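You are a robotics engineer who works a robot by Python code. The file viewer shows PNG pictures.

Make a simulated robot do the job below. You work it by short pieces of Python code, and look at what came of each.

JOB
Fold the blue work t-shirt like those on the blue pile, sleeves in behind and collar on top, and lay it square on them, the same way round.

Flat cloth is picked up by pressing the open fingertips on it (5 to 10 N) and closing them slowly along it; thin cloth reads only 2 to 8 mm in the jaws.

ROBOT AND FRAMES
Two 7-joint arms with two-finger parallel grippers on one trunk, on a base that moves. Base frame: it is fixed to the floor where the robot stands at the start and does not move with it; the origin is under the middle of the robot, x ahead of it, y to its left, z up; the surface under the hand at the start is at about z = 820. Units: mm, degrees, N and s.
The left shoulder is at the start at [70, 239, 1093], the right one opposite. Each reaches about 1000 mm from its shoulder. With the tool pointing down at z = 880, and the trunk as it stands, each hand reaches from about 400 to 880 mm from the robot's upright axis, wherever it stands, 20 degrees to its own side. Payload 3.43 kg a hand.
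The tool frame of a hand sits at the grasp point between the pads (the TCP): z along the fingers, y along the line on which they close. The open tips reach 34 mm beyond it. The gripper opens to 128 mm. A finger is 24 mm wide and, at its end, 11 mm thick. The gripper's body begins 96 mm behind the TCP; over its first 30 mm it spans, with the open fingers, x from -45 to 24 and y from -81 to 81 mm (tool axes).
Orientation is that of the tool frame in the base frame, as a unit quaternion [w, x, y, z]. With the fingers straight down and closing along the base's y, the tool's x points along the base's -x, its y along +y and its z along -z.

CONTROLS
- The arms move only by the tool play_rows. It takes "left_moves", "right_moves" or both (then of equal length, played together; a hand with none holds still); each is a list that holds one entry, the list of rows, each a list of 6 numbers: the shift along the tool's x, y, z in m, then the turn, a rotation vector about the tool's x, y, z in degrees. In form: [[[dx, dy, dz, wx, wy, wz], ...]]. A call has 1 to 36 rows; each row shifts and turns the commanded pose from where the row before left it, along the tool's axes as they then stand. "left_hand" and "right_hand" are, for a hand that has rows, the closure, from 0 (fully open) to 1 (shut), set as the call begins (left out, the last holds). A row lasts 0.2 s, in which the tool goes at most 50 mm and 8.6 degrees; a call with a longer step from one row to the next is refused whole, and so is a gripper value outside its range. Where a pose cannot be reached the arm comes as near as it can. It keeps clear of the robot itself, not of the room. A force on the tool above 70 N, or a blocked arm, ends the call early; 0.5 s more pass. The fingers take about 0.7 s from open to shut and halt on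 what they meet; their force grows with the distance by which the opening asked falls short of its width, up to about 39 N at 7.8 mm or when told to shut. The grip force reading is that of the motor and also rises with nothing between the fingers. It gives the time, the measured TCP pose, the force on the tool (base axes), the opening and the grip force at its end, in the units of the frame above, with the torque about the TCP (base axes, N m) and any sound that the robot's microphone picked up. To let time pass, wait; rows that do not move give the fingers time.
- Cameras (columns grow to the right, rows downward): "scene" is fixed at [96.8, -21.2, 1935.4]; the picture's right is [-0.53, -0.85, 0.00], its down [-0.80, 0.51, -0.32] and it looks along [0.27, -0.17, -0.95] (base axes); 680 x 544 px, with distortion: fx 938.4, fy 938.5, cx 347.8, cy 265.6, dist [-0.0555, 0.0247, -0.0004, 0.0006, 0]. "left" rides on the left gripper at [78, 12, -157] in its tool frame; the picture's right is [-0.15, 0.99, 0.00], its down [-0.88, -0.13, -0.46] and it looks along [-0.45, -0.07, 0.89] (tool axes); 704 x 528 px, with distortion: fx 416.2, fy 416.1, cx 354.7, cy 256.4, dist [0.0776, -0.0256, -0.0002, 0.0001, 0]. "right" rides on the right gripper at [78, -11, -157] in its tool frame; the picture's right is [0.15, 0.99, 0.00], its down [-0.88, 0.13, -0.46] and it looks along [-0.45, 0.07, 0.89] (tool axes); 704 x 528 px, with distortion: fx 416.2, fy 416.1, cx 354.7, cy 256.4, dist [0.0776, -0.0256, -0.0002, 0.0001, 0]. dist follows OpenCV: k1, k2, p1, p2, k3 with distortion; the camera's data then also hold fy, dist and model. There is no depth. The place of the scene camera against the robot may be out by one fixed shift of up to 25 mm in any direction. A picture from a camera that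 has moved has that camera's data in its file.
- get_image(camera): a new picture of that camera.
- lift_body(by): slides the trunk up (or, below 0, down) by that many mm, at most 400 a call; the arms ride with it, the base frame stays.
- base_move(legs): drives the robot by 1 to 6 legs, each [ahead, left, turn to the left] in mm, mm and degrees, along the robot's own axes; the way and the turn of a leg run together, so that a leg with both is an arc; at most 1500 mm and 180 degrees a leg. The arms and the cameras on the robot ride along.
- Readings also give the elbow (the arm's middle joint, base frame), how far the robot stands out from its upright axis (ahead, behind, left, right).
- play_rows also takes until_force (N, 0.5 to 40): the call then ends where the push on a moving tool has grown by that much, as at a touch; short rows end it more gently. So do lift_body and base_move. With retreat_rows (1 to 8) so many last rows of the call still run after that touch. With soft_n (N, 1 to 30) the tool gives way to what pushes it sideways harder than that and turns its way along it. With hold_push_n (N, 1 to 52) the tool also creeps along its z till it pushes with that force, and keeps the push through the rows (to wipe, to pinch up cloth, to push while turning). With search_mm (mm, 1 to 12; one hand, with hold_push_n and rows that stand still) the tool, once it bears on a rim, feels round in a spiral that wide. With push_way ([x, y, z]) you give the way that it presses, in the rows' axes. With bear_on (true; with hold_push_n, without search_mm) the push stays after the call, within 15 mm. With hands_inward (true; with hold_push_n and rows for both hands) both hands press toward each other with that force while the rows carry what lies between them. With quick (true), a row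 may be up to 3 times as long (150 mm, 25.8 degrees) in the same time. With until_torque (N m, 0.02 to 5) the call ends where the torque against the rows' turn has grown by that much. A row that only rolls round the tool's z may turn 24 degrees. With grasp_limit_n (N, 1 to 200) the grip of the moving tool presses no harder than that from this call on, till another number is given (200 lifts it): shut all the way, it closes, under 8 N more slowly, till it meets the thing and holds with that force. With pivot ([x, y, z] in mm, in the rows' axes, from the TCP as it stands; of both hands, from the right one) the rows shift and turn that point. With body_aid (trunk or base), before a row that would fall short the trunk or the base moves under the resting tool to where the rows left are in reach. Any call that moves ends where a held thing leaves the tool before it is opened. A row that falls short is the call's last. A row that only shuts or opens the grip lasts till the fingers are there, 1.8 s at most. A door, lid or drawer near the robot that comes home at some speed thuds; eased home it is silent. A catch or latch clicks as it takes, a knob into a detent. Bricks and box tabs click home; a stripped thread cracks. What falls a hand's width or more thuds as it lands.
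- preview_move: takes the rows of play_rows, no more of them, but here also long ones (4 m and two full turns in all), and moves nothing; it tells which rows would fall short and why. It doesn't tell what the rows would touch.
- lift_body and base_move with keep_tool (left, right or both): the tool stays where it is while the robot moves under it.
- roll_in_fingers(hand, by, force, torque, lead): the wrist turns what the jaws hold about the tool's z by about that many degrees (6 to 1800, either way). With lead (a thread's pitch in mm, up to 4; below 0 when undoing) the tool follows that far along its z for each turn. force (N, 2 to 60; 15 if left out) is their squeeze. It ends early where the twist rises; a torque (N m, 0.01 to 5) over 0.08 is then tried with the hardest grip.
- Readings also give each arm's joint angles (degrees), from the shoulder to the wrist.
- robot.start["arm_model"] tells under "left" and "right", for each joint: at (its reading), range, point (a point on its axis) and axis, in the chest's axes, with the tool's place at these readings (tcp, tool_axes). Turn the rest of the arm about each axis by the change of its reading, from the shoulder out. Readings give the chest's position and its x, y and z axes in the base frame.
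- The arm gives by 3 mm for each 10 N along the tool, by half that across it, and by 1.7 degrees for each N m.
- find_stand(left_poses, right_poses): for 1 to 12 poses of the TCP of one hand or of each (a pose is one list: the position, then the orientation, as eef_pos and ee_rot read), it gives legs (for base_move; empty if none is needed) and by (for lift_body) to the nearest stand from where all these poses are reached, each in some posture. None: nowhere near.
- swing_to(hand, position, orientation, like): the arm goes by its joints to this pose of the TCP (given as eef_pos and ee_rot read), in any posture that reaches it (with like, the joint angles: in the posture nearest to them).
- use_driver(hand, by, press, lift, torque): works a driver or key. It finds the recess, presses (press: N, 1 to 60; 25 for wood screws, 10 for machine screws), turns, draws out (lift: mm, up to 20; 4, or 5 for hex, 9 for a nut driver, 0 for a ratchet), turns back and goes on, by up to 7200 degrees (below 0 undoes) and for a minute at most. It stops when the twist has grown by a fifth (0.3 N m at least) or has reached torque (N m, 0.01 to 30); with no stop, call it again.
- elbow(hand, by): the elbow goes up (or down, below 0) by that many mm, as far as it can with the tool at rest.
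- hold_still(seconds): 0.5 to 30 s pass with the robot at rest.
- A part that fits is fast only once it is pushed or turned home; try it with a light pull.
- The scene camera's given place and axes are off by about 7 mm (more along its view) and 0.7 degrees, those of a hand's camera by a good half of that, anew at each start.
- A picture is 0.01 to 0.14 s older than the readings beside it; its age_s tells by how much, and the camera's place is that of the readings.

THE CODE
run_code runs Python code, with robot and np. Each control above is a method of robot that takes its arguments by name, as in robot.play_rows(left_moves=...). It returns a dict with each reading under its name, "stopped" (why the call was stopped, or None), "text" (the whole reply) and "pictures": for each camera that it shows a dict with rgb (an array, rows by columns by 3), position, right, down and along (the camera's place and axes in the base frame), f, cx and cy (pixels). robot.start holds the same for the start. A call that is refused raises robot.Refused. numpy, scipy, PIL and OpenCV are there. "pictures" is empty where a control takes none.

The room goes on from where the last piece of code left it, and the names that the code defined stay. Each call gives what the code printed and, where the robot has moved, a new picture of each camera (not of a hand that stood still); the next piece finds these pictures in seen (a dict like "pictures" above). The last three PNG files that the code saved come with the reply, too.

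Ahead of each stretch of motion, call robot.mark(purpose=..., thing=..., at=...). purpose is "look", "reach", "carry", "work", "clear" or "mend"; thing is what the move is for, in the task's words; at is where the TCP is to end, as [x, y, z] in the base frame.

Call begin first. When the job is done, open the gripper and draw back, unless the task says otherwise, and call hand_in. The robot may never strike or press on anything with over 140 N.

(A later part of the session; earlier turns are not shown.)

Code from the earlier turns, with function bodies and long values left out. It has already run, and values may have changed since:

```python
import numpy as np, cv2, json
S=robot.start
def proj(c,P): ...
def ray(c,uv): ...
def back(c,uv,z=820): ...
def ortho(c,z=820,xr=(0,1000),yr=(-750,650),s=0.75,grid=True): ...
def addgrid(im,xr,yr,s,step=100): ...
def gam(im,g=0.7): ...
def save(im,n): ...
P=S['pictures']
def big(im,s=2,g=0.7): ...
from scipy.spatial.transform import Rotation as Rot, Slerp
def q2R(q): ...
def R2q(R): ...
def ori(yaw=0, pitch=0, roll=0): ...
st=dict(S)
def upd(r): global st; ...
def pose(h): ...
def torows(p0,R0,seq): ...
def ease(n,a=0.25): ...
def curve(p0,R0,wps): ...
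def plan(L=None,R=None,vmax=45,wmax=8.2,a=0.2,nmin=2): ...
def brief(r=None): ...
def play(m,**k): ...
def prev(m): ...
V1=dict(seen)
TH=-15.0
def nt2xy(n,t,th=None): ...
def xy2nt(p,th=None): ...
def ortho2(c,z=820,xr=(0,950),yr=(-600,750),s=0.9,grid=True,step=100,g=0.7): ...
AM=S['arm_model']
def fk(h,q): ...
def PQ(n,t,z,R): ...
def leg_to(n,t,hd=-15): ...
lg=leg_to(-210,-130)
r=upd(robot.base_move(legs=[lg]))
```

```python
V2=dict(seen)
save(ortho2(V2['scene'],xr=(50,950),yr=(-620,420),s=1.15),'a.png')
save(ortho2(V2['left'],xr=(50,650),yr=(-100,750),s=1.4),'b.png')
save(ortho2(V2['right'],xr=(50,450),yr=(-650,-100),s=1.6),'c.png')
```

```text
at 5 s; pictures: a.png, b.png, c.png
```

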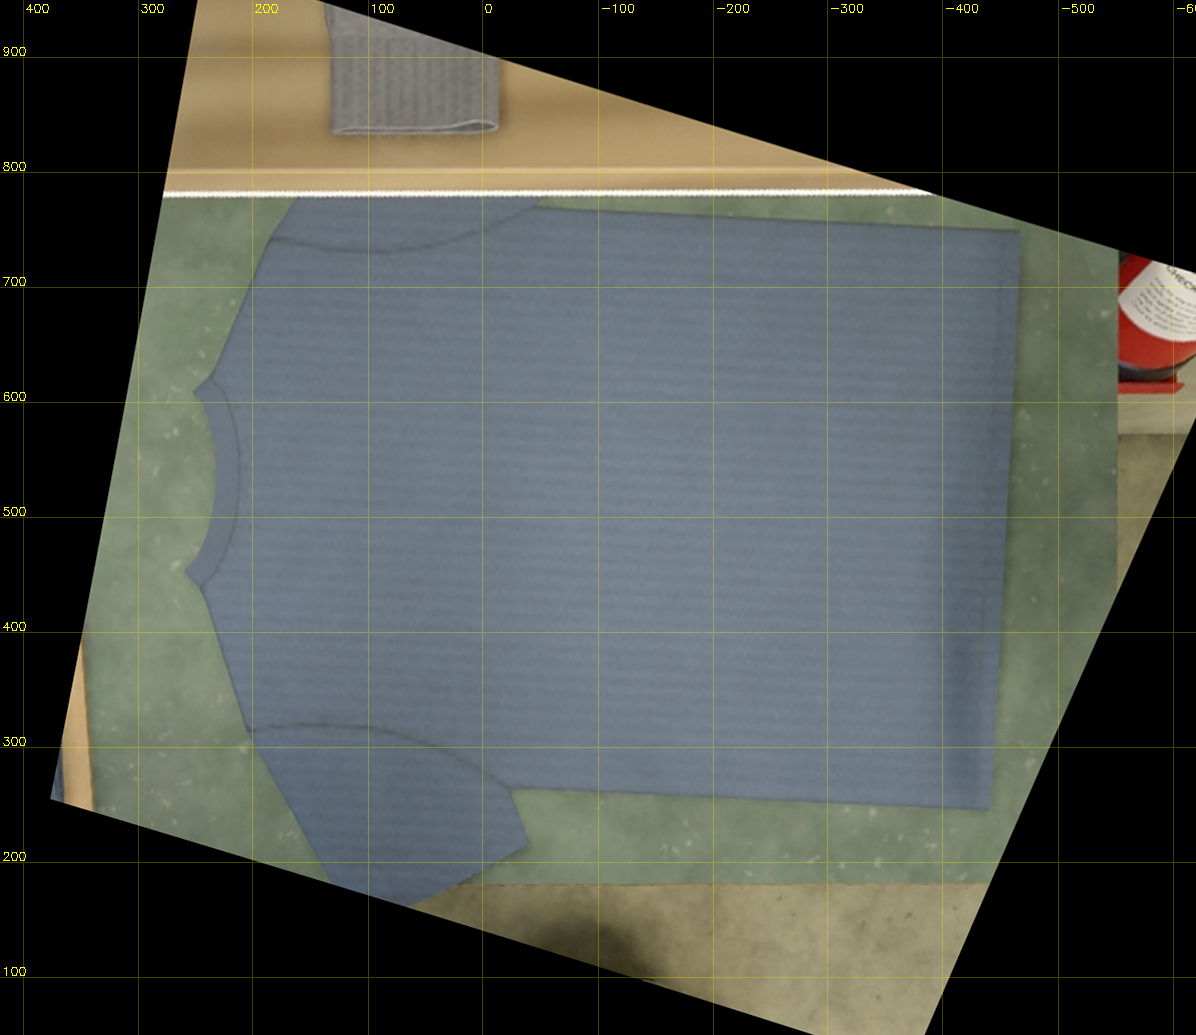

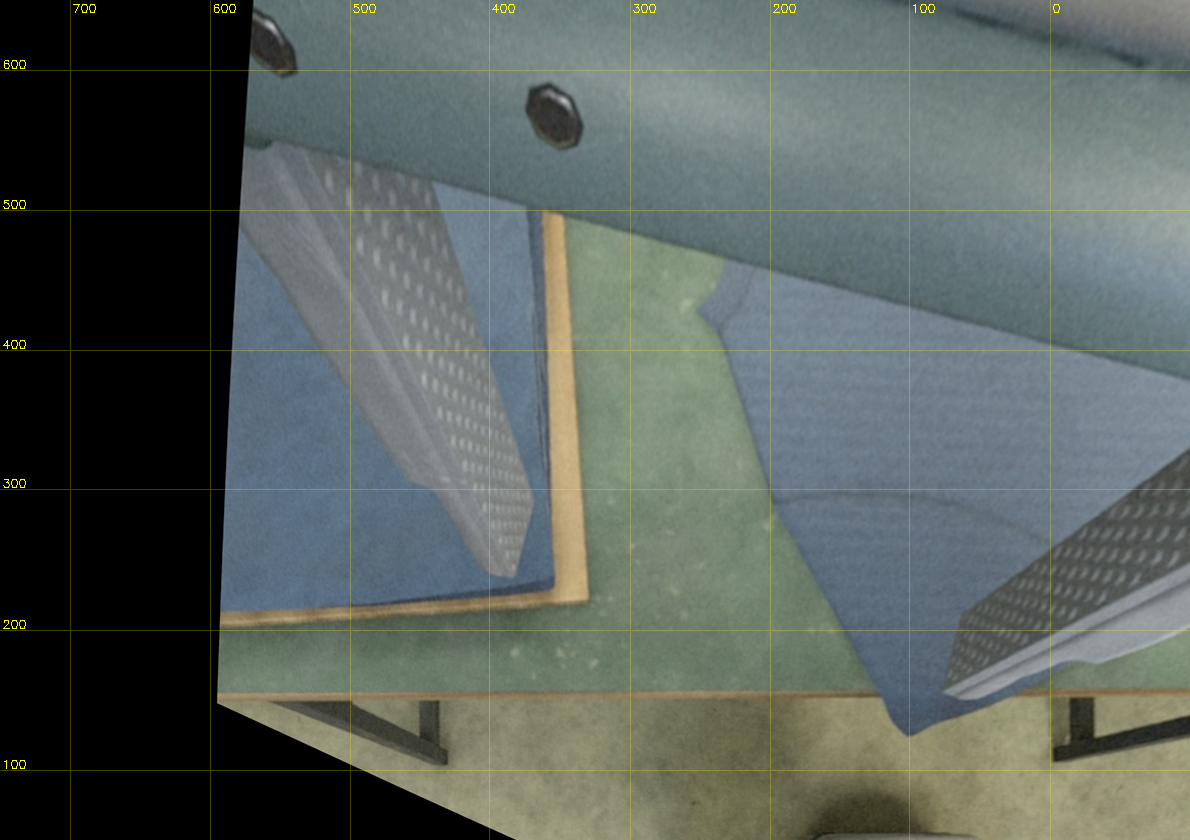

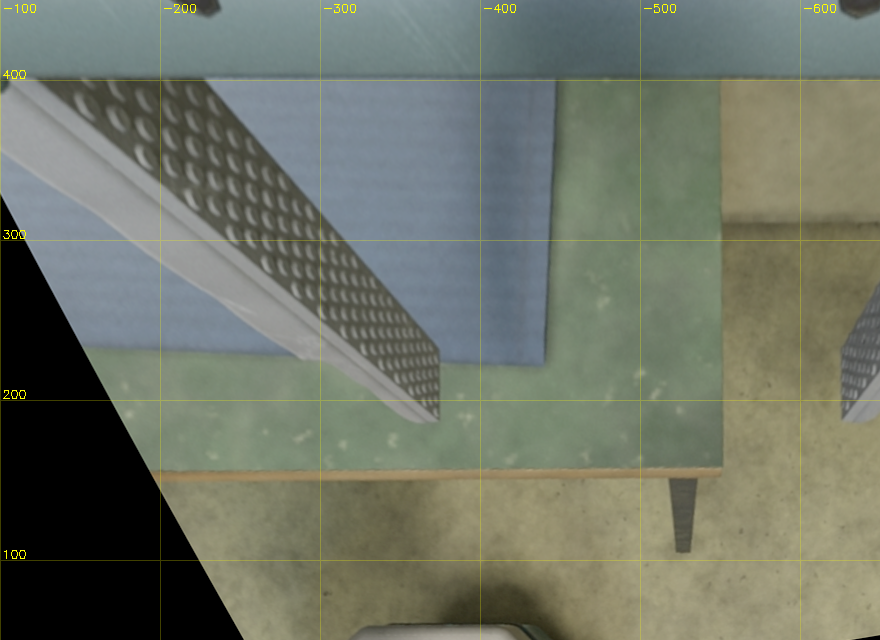

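```python
def W(n,t,z): return np.r_[nt2xy(n,t),z]
def NT(p): p=np.asarray(p);return np.concatenate([xy2nt(p),p[...,2:3]],-1)
def O(yaw=0,pitch=0,roll=0): return ori(TH+yaw,pitch,roll)
def ok(m):
    r=robot.preview_move(**m);good='every row is in reach' in r['text']
    print(len(list(m.values())[0][0]),'rows;',r['text']);return good
m=plan(L=[(W(400,110,1130),O(0,65))],R=[(W(245,-400,940),O(-2.8,0))])
if ok(m):
    robot.mark(purpose='look',thing='shelf over the table and far sleeve of the blue work t-shirt',at=list(map(float,W(400,110,1130))))
    r=play(m,right_hand=0.6,left_hand=0.6);brief(r)
```

```text
10 rows; every row is in reach
stopped: None
left [ 414.7    2.9 1130.6] [ 0.531  0.111  0.837 -0.072] F [2.9, -4.4, -0.5] open 51.0 grip 0.1 elb [214.0, 398.0, 1220.0] J [118.1, 54.5, -95.8, 137.0, -131.2, 82.1, -93.5]
right [ 133.1 -449.1  940.9] [0.001 0.152 0.988 0.   ] F [0.4, 0.0, -0.1] open 51.3 grip 0.1 elb [-91.0, -696.0, 1247.0] J [126.9, 53.3, -121.0, 129.9, -73.8, 76.6, -108.6]
t 8.7 base [-233.5, -68.1, -15.0] chest [-233.7, -71.4, 1092.8]
at 9 s; pictures: scene, right, left
```

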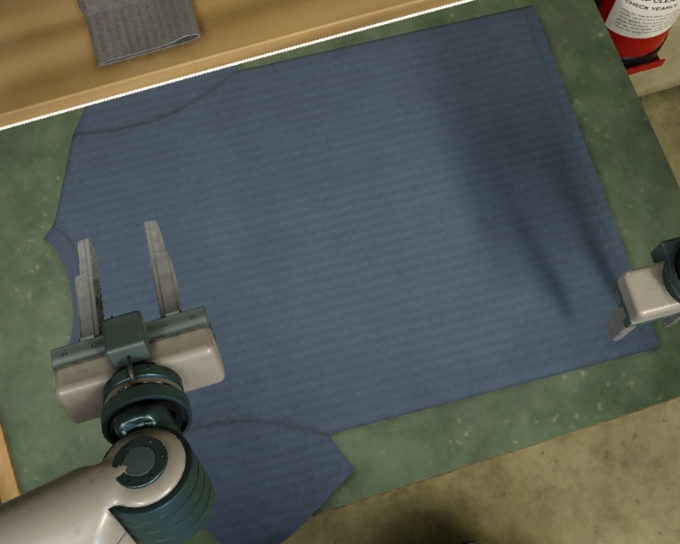

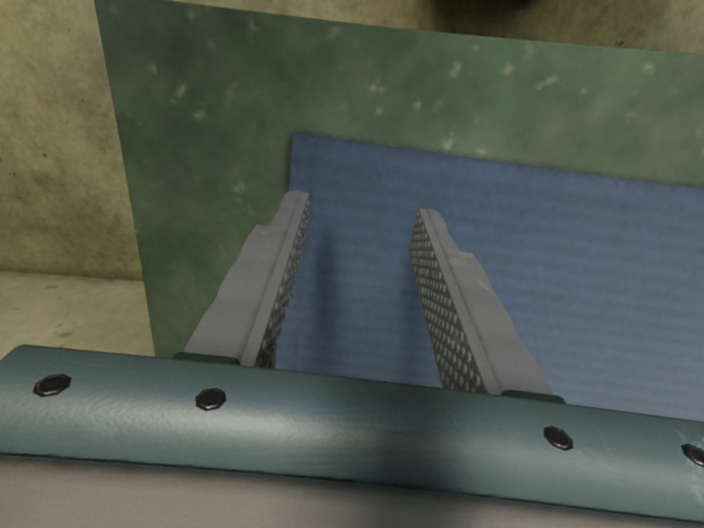

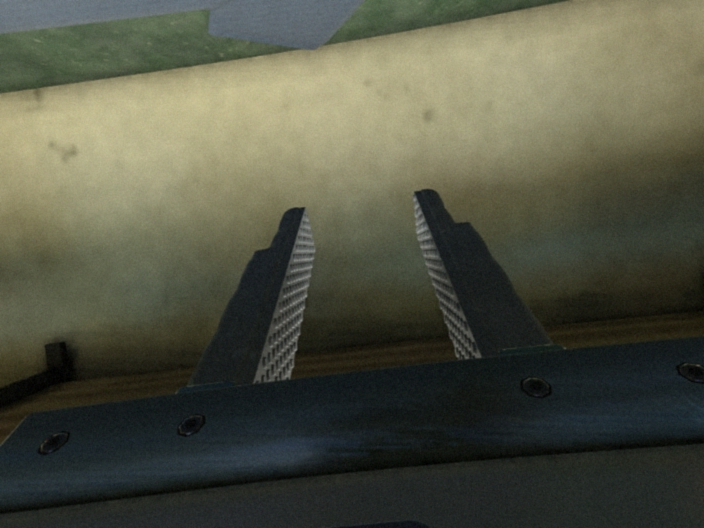

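```python
V3=dict(seen);c=V3['left']
print(NT(c['position']))
print('table far edge',NT(back(c,[[10,92],[300,48],[560,2]])))
print('sleeve',NT(back(c,[[318,49],[209,35],[211,10],[363,2]])))
def hitn(c,uv,n):
    d=NT(ray(c,uv));o=NT(c['position']);return o+d*((n-o[0])/d[:,:1])
for n in(885,900): print(hitn(c,[[80,378],[360,346],[600,318],[700,310],[55,343]],n))
save(big(c['rgb'],2,0.5),'a.png');save(ortho2(c,xr=(600,1000),yr=(-500,600),s=1.1),'b.png')
save(ortho2(V3['right'],xr=(130,450),yr=(-580,-230),s=2.5,step=50),'c.png')
```

```text
[ 224.36893881  121.61488108 1126.5       ]
table far edge [[ 877.59907637 -429.55904877  820.        ]
 [ 872.66805563   33.50328966  820.        ]
 [ 875.53219244  415.35225124  820.        ]]
sleeve [[884.86175412  59.37508486 820.        ]
 [798.92485715 -76.92633085 820.        ]
 [745.80750367 -51.36147527 820.        ]
 [782.25916374 134.43130162 820.        ]]
[[ 885.         -397.1173476  1284.88045897]
 [ 885.           63.9212098  1288.37352056]
 [ 885.          428.79432748 1284.28188961]
 [ 885.          564.74258517 1287.2081105 ]
 [ 885.         -429.73895641 1222.94326192]]
[[ 900.         -408.89545476 1288.47657642]
 [ 900.           62.61124253 1292.04894994]
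 [ 900.          435.76900967 1287.8644162 ]
 [ 900.          574.80404905 1290.85707858]
 [ 900.         -442.25775555 1225.13306046]]
at 9 s; pictures: a.png, b.png, c.png
```

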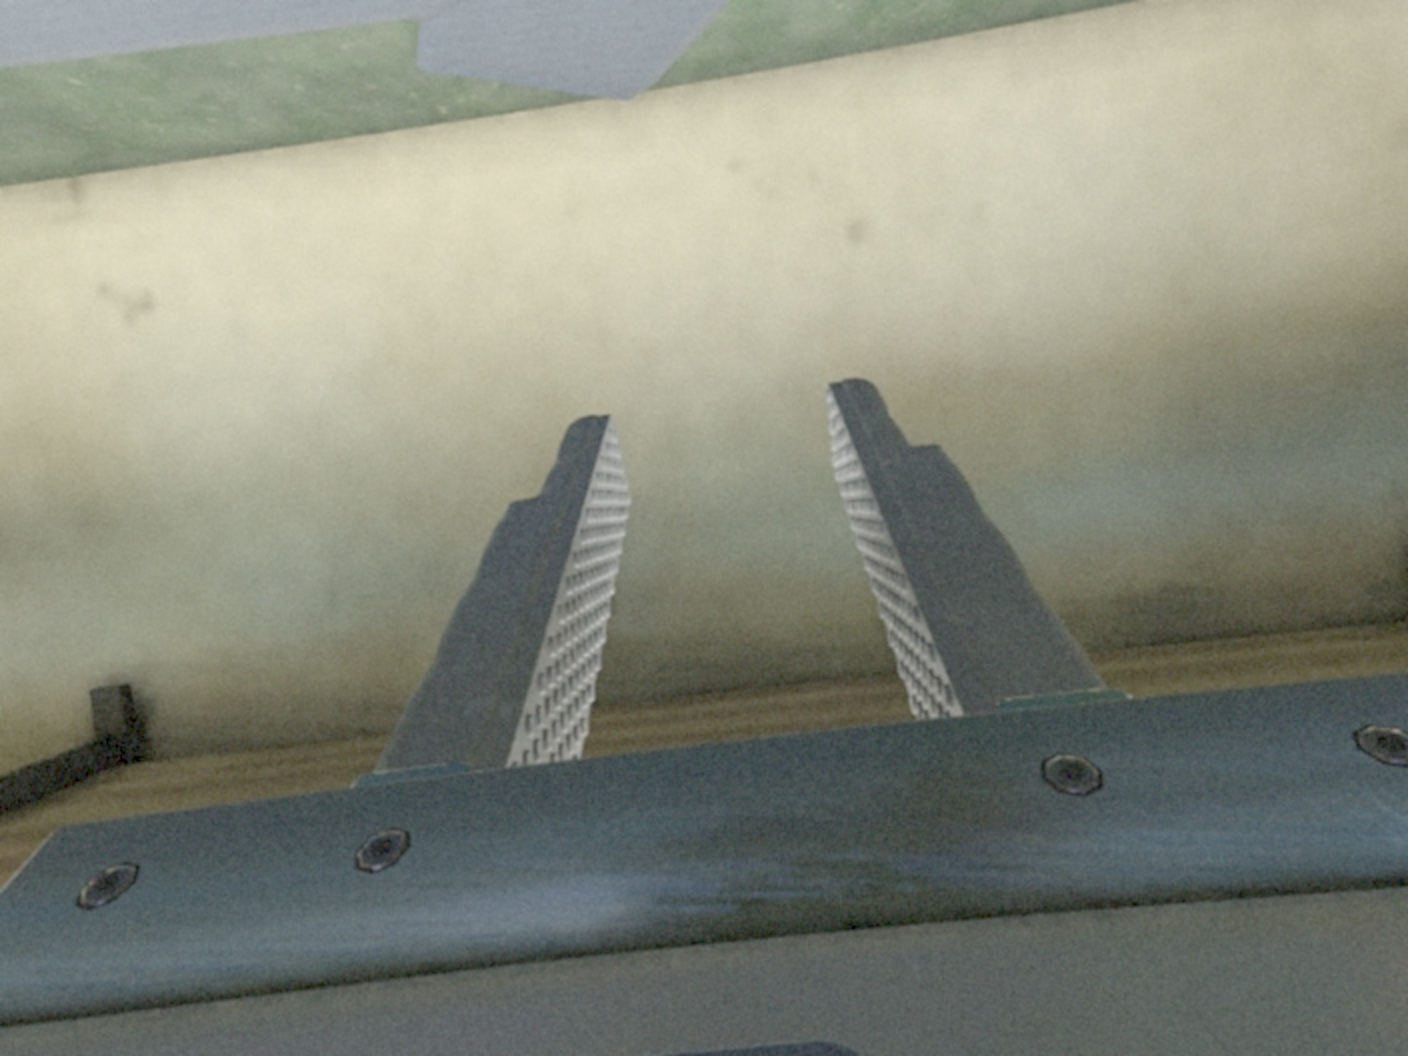

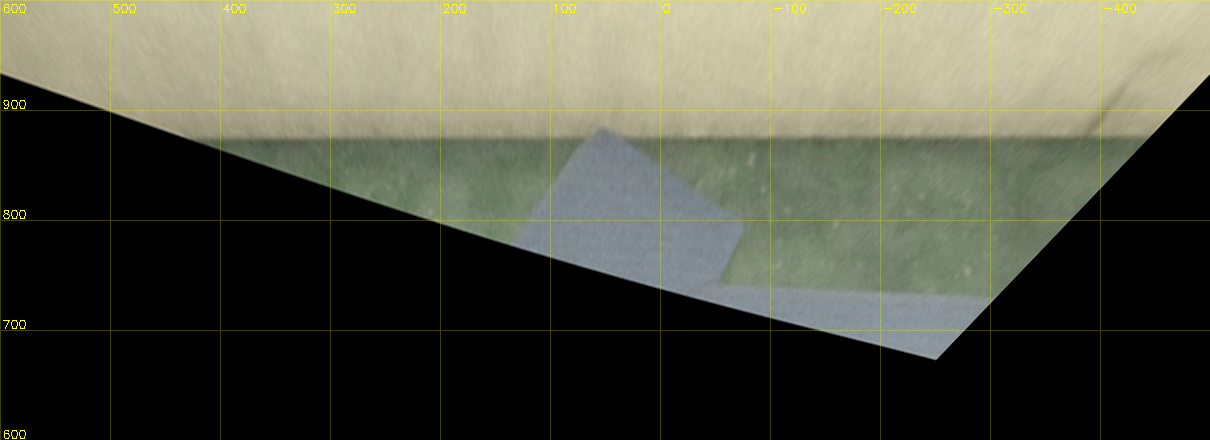

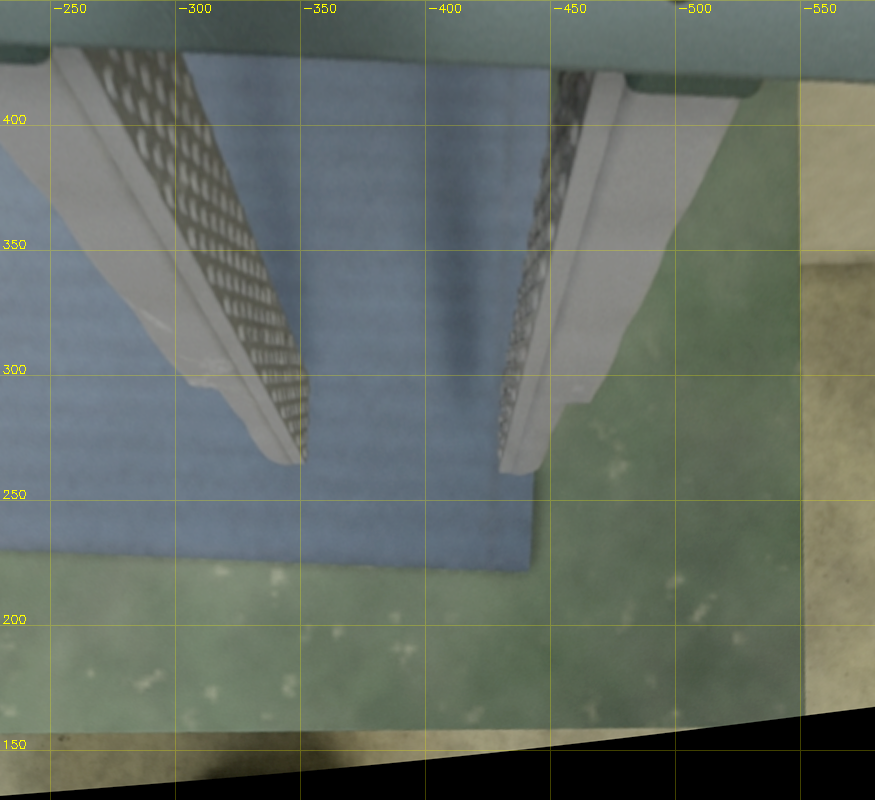

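```python
H=np.array([471.5,-453.5]);SA=2.78
eu=np.array([np.sin(np.radians(SA)),np.cos(np.radians(SA))]);ev=np.array([eu[1],-eu[0]])
def UV(u,v,z): p=H+u*eu+v*ev;return W(p[0],p[1],z)
def toUV(p): d=xy2nt(p)-H;return np.stack([d@eu,d@ev],-1)
print(toUV(W(176,85,0)),NT(UV(42,-234,0)))
m=plan(L=[(W(240,92,950),O(-SA,15)),(W(178,85,868),O(-SA,-2))],R=[(UV(42,-234,868),O(-SA,0))])
if ok(m):
    robot.mark(purpose='reach',thing='near sleeve and hem corner of the blue work t-shirt',at=list(map(float,W(178,85,855))))
    r=play(m);brief(r)
```

```text
[ 523.53417429 -321.27008629] [ 239.81243493 -400.20016707    0.        ]
10 rows; every row is in reach
stopped: None
left [194.2  36.  867.7] [-0.016  0.154  0.988  0.002] F [-0.1, -0.2, 0.0] open 51.0 grip 0.0 elb [255.0, 364.0, 1158.0] J [104.0, 49.9, -104.4, 141.8, -85.7, 80.8, -92.5]
right [ 127.3 -448.8  867.5] [-0.001  0.156  0.988  0.   ] F [-0.2, 0.1, 0.4] open 51.3 grip 0.0 elb [-73.0, -701.0, 1213.0] J [119.3, 53.2, -125.0, 132.4, -84.3, 70.8, -104.1]
t 11.3 base [-233.5, -68.1, -15.0] chest [-233.6, -71.5, 1092.9]
at 11 s; pictures: scene, right, left
```

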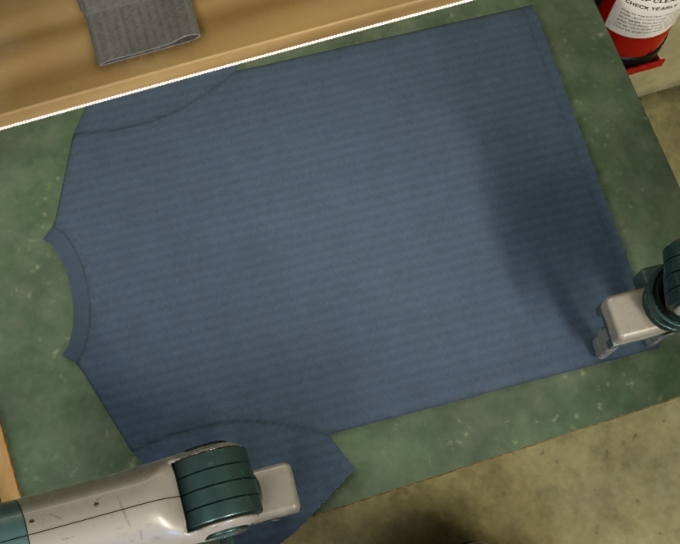

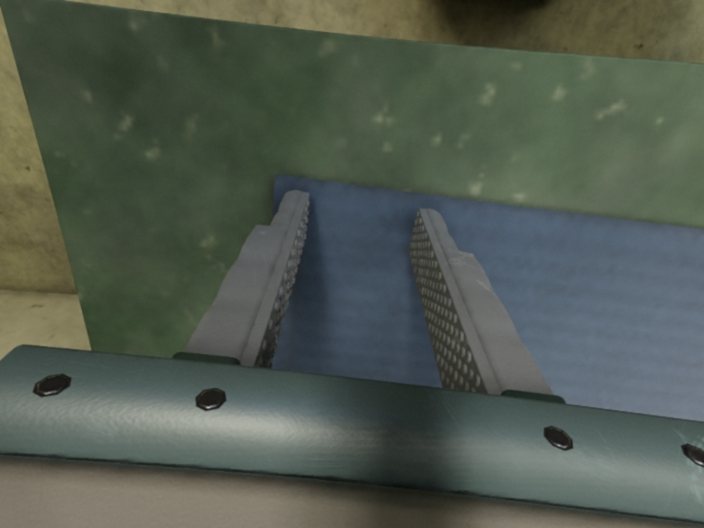

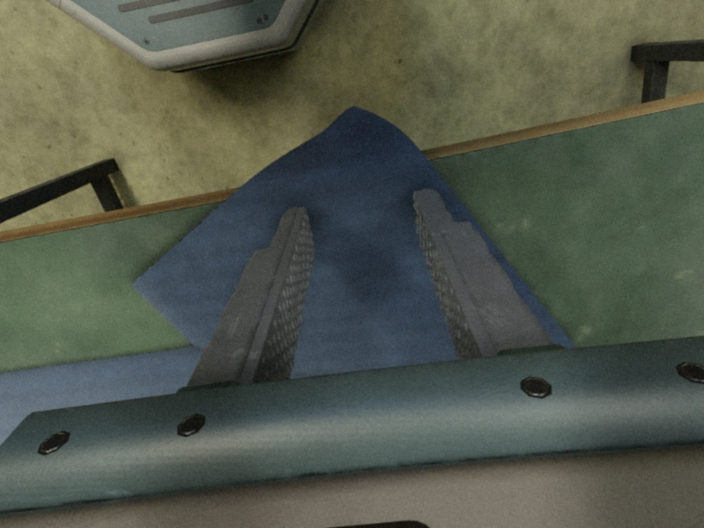

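```python
Z=[0.,0,0,0,0,0]
def still(n,hs=('left','right')): return {h+'_moves':[[Z]*n] for h in hs}
robot.mark(purpose='reach',thing='near sleeve and hem corner of the blue work t-shirt',at=list(map(float,W(178,85,855))))
r=play(still(8),hold_push_n=7);brief(r);print(r['text'][:600])
```

```text
stopped: None
left [193.8  35.9 856.2] [-0.013  0.154  0.988  0.001] F [0.0, -0.2, 9.5] open 51.0 grip 0.1 elb [257.0, 363.0, 1149.0] J [102.3, 49.9, -105.1, 141.9, -88.1, 80.3, -92.1]
right [ 127.  -449.   856.2] [ 0.002  0.155  0.988 -0.001] F [0.0, -1.1, 8.7] open 51.3 grip 0.6 elb [-69.0, -701.0, 1207.0] J [117.7, 53.0, -125.3, 132.4, -86.3, 70.0, -103.4]
t 13.1 base [-233.5, -68.2, -15.0] chest [-234.8, -71.3, 1093.2]
time: 13.1
left_eef_pos: [193.8, 35.9, 856.2]
left_ee_rot: [-0.013, 0.154, 0.988, 0.001]
left_ft_force: [0.0, -0.2, 9.5]
left_mean force: [0.1, -0.06, 2.14]
left_wrist_torque: [0.0, -0.08, 0.0]
left_opening: 51.0
left_grip_force: 0.1
left_joint angles: [102.3, 49.9, -105.1, 141.9, -88.1, 80.3, -92.1]
left_elbow: [257.0, 363.0, 1149.0]
right_eef_pos: [127.0, -449.0, 856.2]
right_ee_rot: [0.002, 0.155, 0.988, -0.001]
right_ft_force: [0.0, -1.1, 8.7]
right_mean force: [0.13, -0.39, 2.28]
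right_wrist_torque: [-0.05, 0.06, 0.01]
right_opening: 51.3
right_grip_force: 0.6
right_joint angles: [117.7,
at 13 s; pictures: scene, right, left
```

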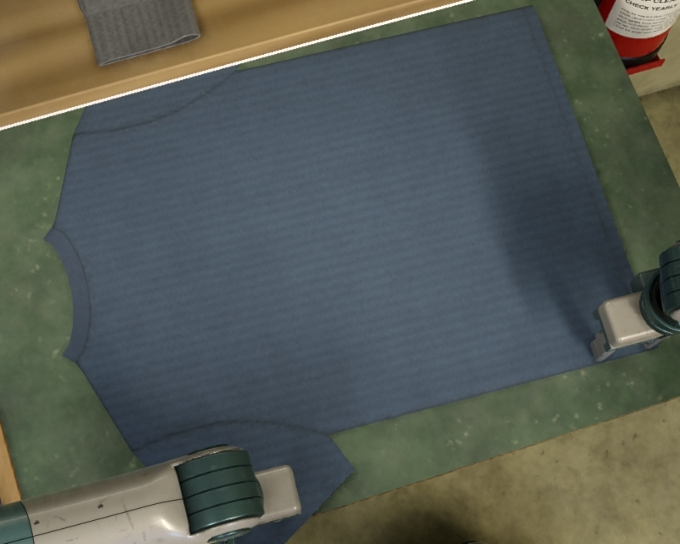

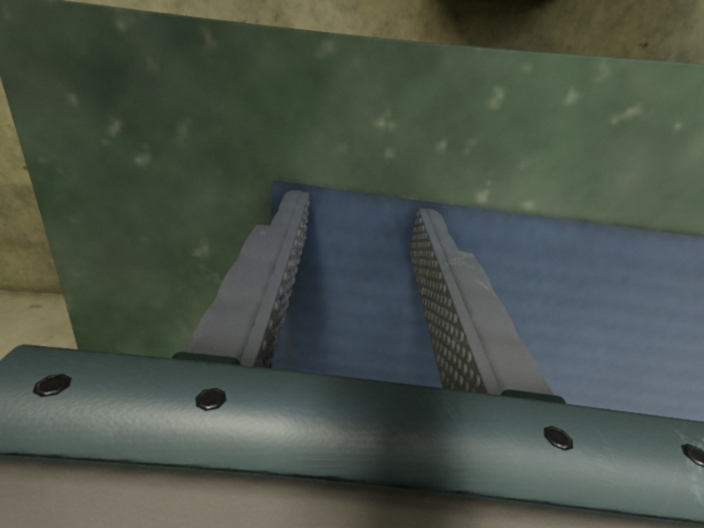

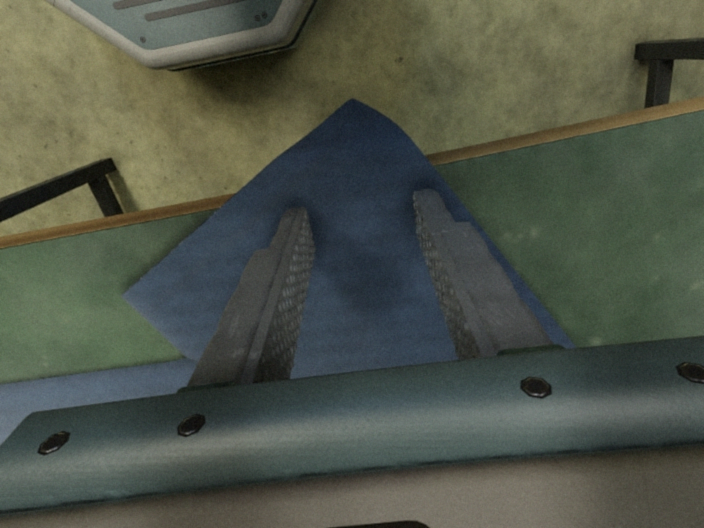

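```python
def pinch(shift,steps=5,push=7,end=1.0):
    # shift: hand -> fraction of the closing that the hand follows along its tool y (+-0.5 keeps one finger still)
    o={h:st[h+'_opening'] for h in shift}
    for i in range(1,steps+1):
        kw={}
        for h,s in shift.items():
            tgt=o[h]*(1-i/steps)
            kw[h+'_hand']=float(min(1,1-tgt/128))
            kw[h+'_moves']=[[[0,float(s*(o[h]-5)/steps/1000),0,0,0,0]]]
        r=upd(robot.play_rows(hold_push_n=push,**kw))
        print(i,st['time'],r['stopped'],[(st[h+'_opening'],st[h+'_grip_force'],st[h+'_ft_force'],st[h+'_eef_pos'][2]) for h in shift])
robot.mark(purpose='work',thing='pinch up the near sleeve and hem of the blue work t-shirt',at=list(map(float,W(178,85,856))))
pinch({'left':0,'right':0.5});brief()
```

```text
1 14.0 None [(41.3, 1.2, [0.2, -0.2, 5.6], 856.4), (41.3, 0.0, [0.0, -2.0, 5.1], 856.4)]
2 15.5 None [(28.9, 1.5, [0.1, -0.6, 5.0], 856.4), (28.6, 1.0, [0.3, -1.5, 6.2], 856.2)]
3 16.5 None [(19.2, 1.9, [0.3, -0.2, 7.8], 856.3), (18.9, 0.8, [-0.6, -2.3, 7.0], 856.3)]
4 17.8 None [(10.0, 1.9, [-0.1, -0.3, 7.8], 856.3), (10.3, 2.0, [0.5, -2.4, 6.8], 856.2)]
5 18.9 None [(3.5, 38.7, [0.2, -2.7, 7.1], 856.3), (3.8, 38.9, [0.0, -2.2, 7.2], 856.3)]
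left [194.2  35.5 856.3] [-0.013  0.156  0.988 -0.001] F [0.2, -2.7, 7.1] open 3.5 grip 38.7 elb [256.0, 365.0, 1148.0] J [102.2, 50.1, -104.8, 141.9, -88.0, 80.3, -92.4]
right [ 134.6 -428.   856.3] [ 0.002  0.156  0.988 -0.001] F [0.0, -2.2, 7.2] open 3.8 grip 38.9 elb [-47.0, -690.0, 1210.0] J [116.5, 49.7, -123.7, 132.4, -86.2, 69.4, -100.0]
t 18.9 base [-233.5, -68.2, -15.0] chest [-234.4, -71.7, 1092.9]
at 19 s; pictures: scene, right, left
```

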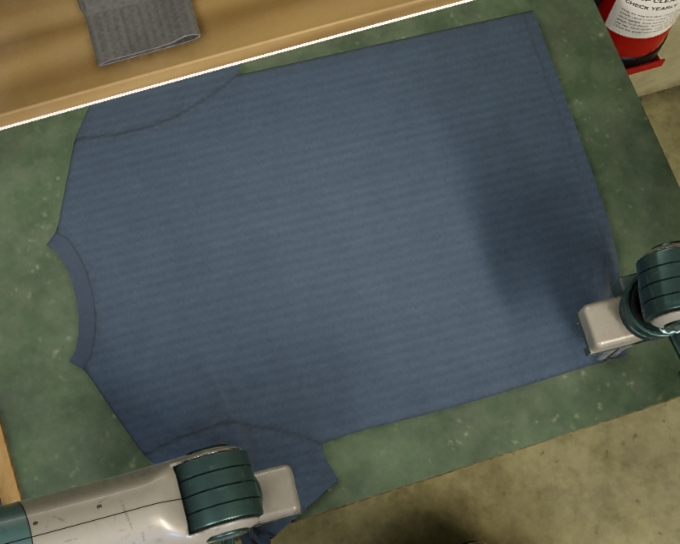

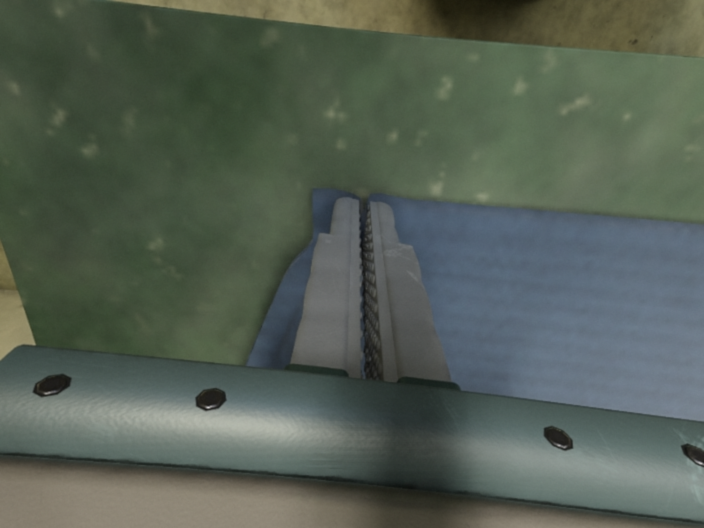

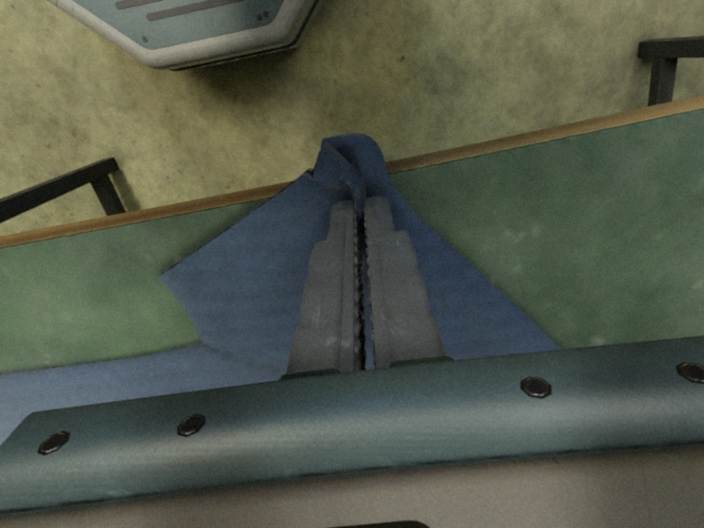

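```python
from scipy.optimize import least_squares
c0=V2['scene']
pairs=[((245,-441),(222,-441.5)),((314,204),(292,197)),((453,258),(428,250)),((264,-25),(241,-30))]
fh=NT(back(P['right'],[[149.5,340]],822))[0];print('far hem corner',fh)
pairs.append(((749,-468),tuple(fh[:2])))
px=np.array([proj(c0,W(*a,820)) for a,b in pairs]);tg=np.array([b for a,b in pairs])
def res(d):
    c=dict(c0);c['position']=c0['position']+d
    return (xy2nt(back(c,px,822))-tg).ravel()
sol=least_squares(res,np.zeros(3));DS=sol.x;print(DS,np.round(sol.fun,1))
def SC(c=None):
    c=dict(seen['scene'] if c is None else c);c['position']=np.array(c['position'])+DS;return c
def top(name='a.png',z=822,xr=(100,800),yr=(-580,420),s=1.25,step=50,marks=()):
    im=ortho2(SC(),z,xr,yr,s,step=step,g=0.6)
    for n,t in marks: cv2.circle(im,(int((yr[1]-t)*s),int((xr[1]-n)*s)),3,(255,0,0),-1)
    save(im,name)
top()
```

```text
far hem corner [ 716.85472611 -403.12147079  822.        ]
[ -8.4255797    6.28539056 -53.74119941] [  6.   26.7   1.5   0.9  -2.4  -0.8   5.   10.4 -10.1 -37.3]
at 19 s; pictures: a.png
```

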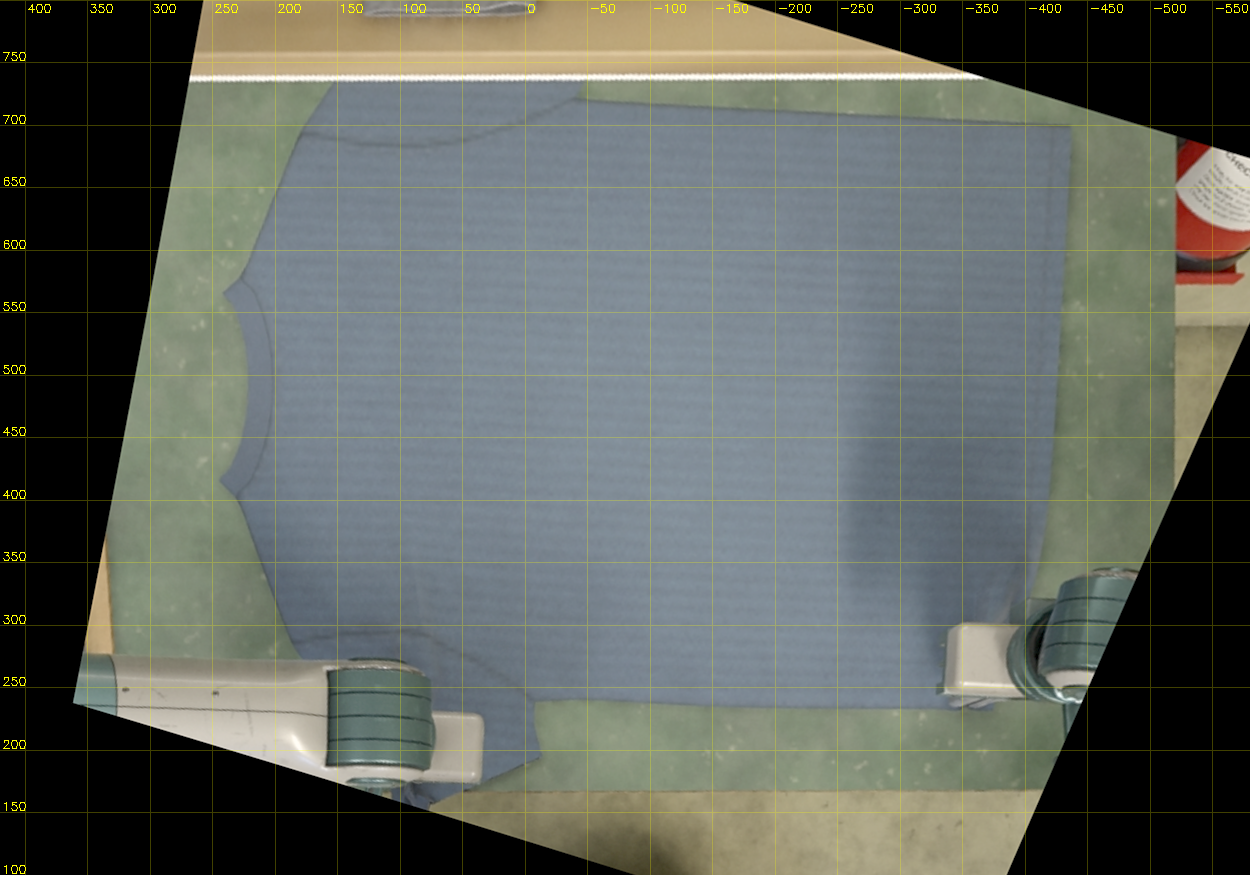

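```python
pairs=pairs[:4]+[((770,-48),(743,-51)),((181,-551),(157,-551))]
px=np.array([proj(c0,W(*a,820)) for a,b in pairs]);tg=np.array([b for a,b in pairs])
sol=least_squares(res,np.zeros(3));DS=sol.x;print(DS,np.round(sol.fun,1))
top()
```

```text
[-22.14658637   0.87405712  -7.88003979] [ 0.1 -0.4 -1.5  0.3  0.3  0.9 -0.   0.4 -0.5 -1.4  1.7  0.1]
at 19 s; pictures: a.png
```

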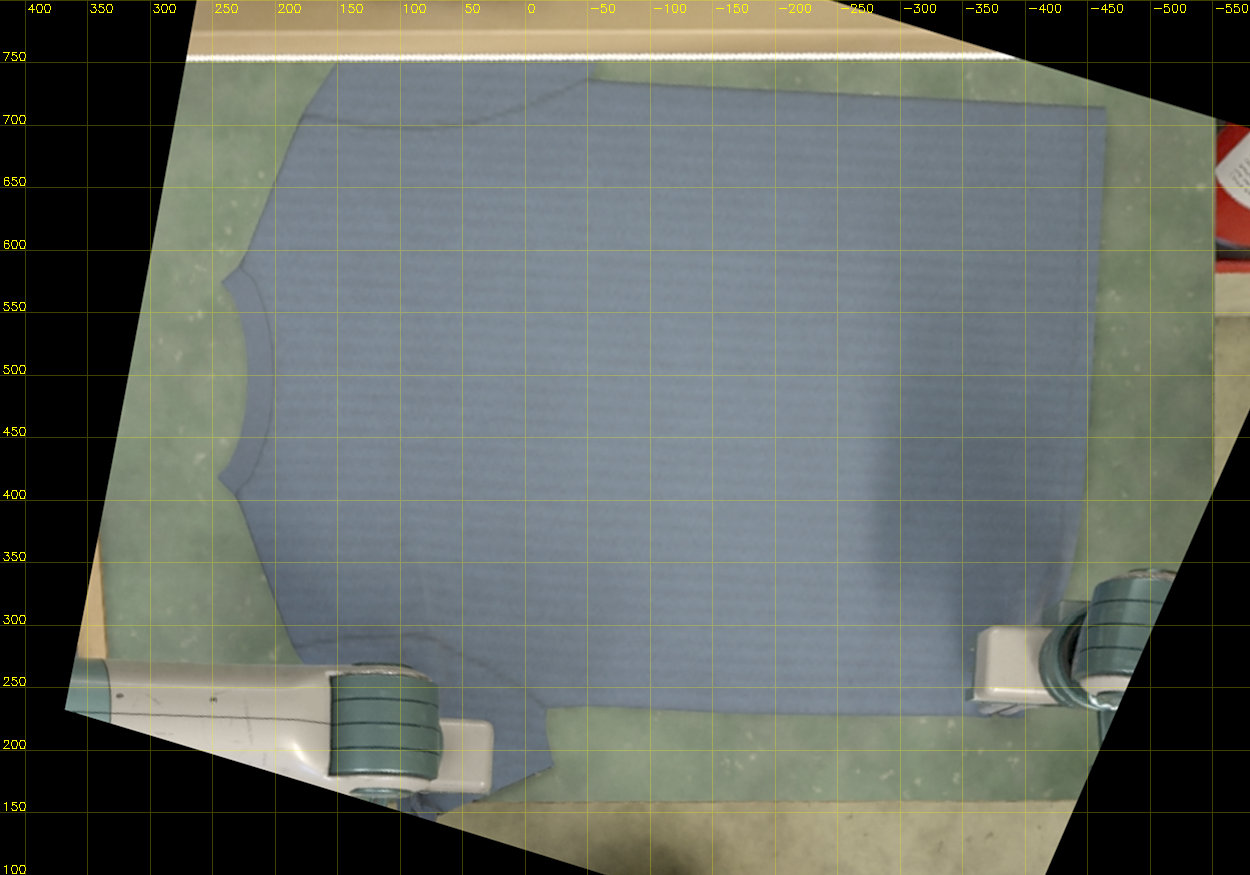

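```python
H=np.array([464.,-452.])
def tip(h): p,R=pose(h);return p+R.apply([0,0,34])
def TP(p,R): return (np.array(p)-R.apply([0,0,34]),R)
def arc(u0,v0,u1,v1,h,zend,p0,p1,angs,z0=822,yaw=None):
    out=[]
    for a in angs:
        s=(1-np.cos(np.radians(a)))/2;f=a/180
        out.append(TP(UV(u0+(u1-u0)*s,v0+(v1-v0)*s,z0+h*np.sin(np.radians(a))+(zend-z0)*s),O(-SA if yaw is None else yaw,p0+(p1-p0)*f)))
    return out
def sync(L=None,R=None):
    out={}
    for h,w in(('left',L),('right',R)):
        if w: out[h+'_moves']=[torows(*pose(h),w)]
    return out
uL,vL=toUV(tip('left'));uR,vR=toUV(tip('right'));print(uL,vL,uR,vR)
aL=lambda angs:arc(uL,vL,uL,30,125,840,-2,-15,angs)
aR=lambda angs:arc(uR,vR,uR,-56,66,836,0,-25,angs)
angs=[4,11,20,30,40,50,60,70,79,86,90]
m=sync(aL(angs),aR(angs))
if ok(m):
    robot.mark(purpose='work',thing='fold the near side and sleeve of the blue work t-shirt in',at=list(map(float,aL([180])[0][0])))
    r=play(m);brief(r)
```

```text
521.8669288790243 -312.1553924015865 62.4619961421366 -226.36535855230133
11 rows; every row is in reach
stopped: None
left [361.4 -17.8 986.5] [-0.076  0.15   0.986  0.015] F [-0.9, -0.3, -0.8] open 3.5 grip 38.9 elb [280.0, 290.0, 1208.0] J [109.5, 38.7, -98.5, 100.8, -67.2, 95.8, -120.8]
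right [ 222.9 -455.4  924.8] [-0.109  0.152  0.982  0.019] F [0.2, 1.2, 0.3] open 3.8 grip 39.2 elb [-4.0, -659.0, 1229.0] J [116.4, 42.5, -118.4, 104.4, -62.7, 82.9, -124.2]
t 22.6 base [-233.5, -68.1, -15.0] chest [-232.8, -71.7, 1093.6]
at 23 s; pictures: scene, right, left
```

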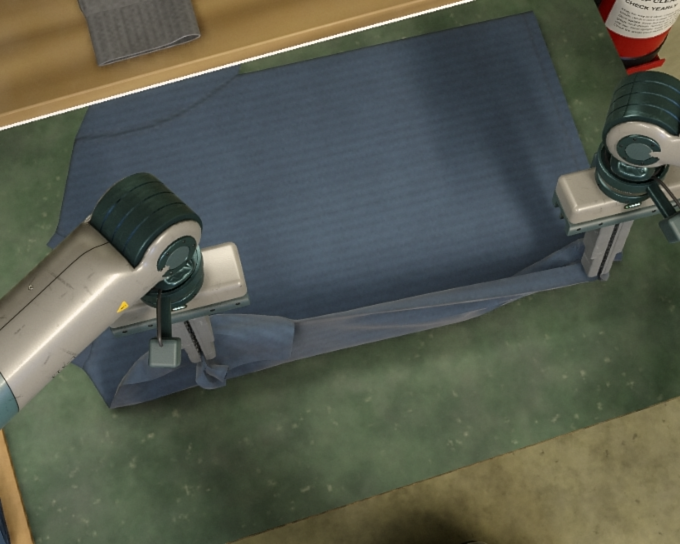

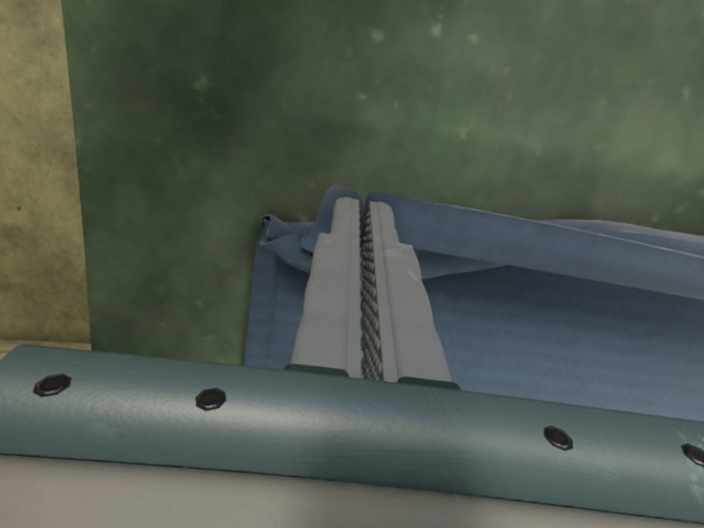

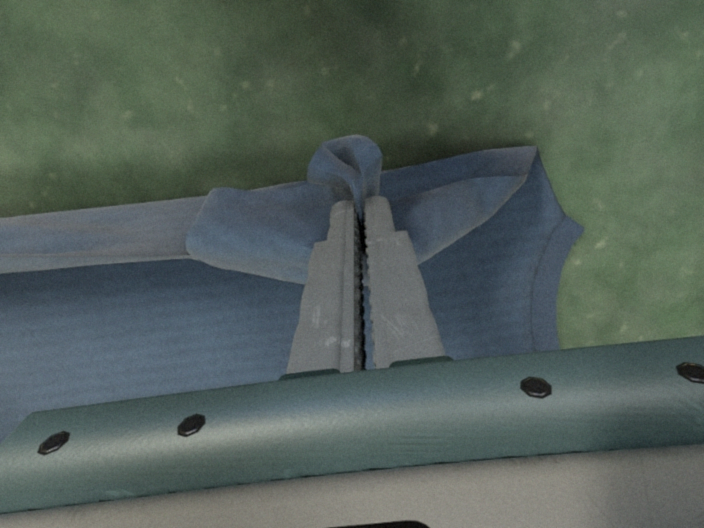

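```python
angs=[95,103,113,123,133,143,152,160,167,172]
m=sync(aL(angs),aR(angs))
if ok(m):
    r=play(m);brief(r)
```

```text
10 rows; every row is in reach
stopped: None
left [526.1 -72.6 890.1] [-0.123  0.153  0.98   0.022] F [-1.0, -0.3, -0.4] open 3.5 grip 39.0 elb [320.0, 132.0, 1135.0] J [96.6, 17.7, -101.3, 49.9, -72.7, 99.5, -151.1]
right [ 310.1 -484.7  876.2] [-0.206  0.153  0.966  0.031] F [0.2, 1.2, 0.6] open 3.8 grip 39.1 elb [80.0, -604.0, 1175.0] J [104.6, 30.7, -118.1, 73.0, -56.6, 93.4, -141.9]
t 25.5 base [-233.5, -68.1, -15.0] chest [-231.3, -72.4, 1093.3]
at 25 s; pictures: scene, right, left
```

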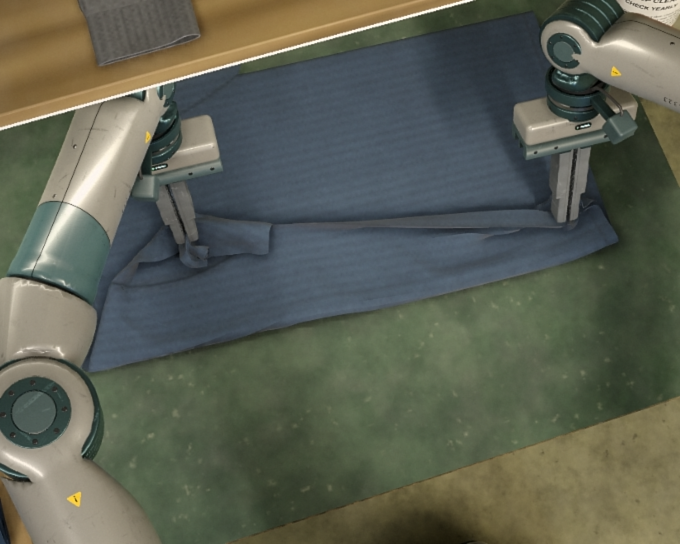

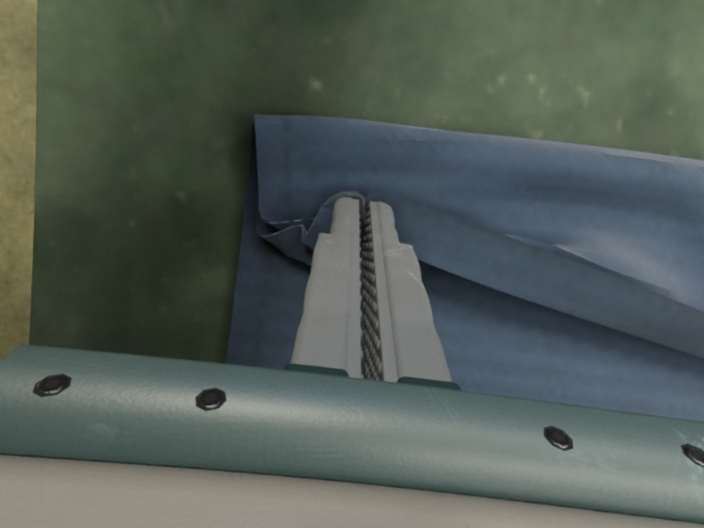

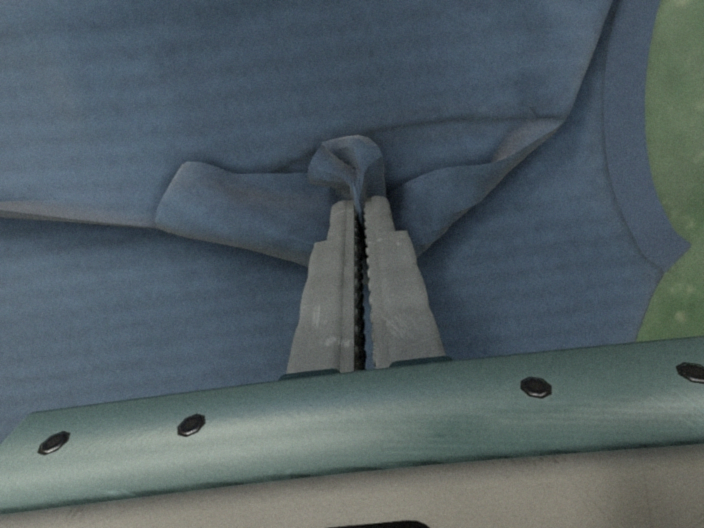

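```python
def guide(vs=(-140,140),us=range(0,720,40)): return [tuple(H+u*eu+v*ev) for v in vs for u in us]
top(marks=guide())
save(ortho2(seen['left'],825,(250,700),(-200,350),2,step=50),'b.png')
save(ortho2(seen['right'],825,(220,560),(-560,-100),2.2,step=50),'c.png')
```

```text
at 25 s; pictures: a.png, b.png, c.png
```

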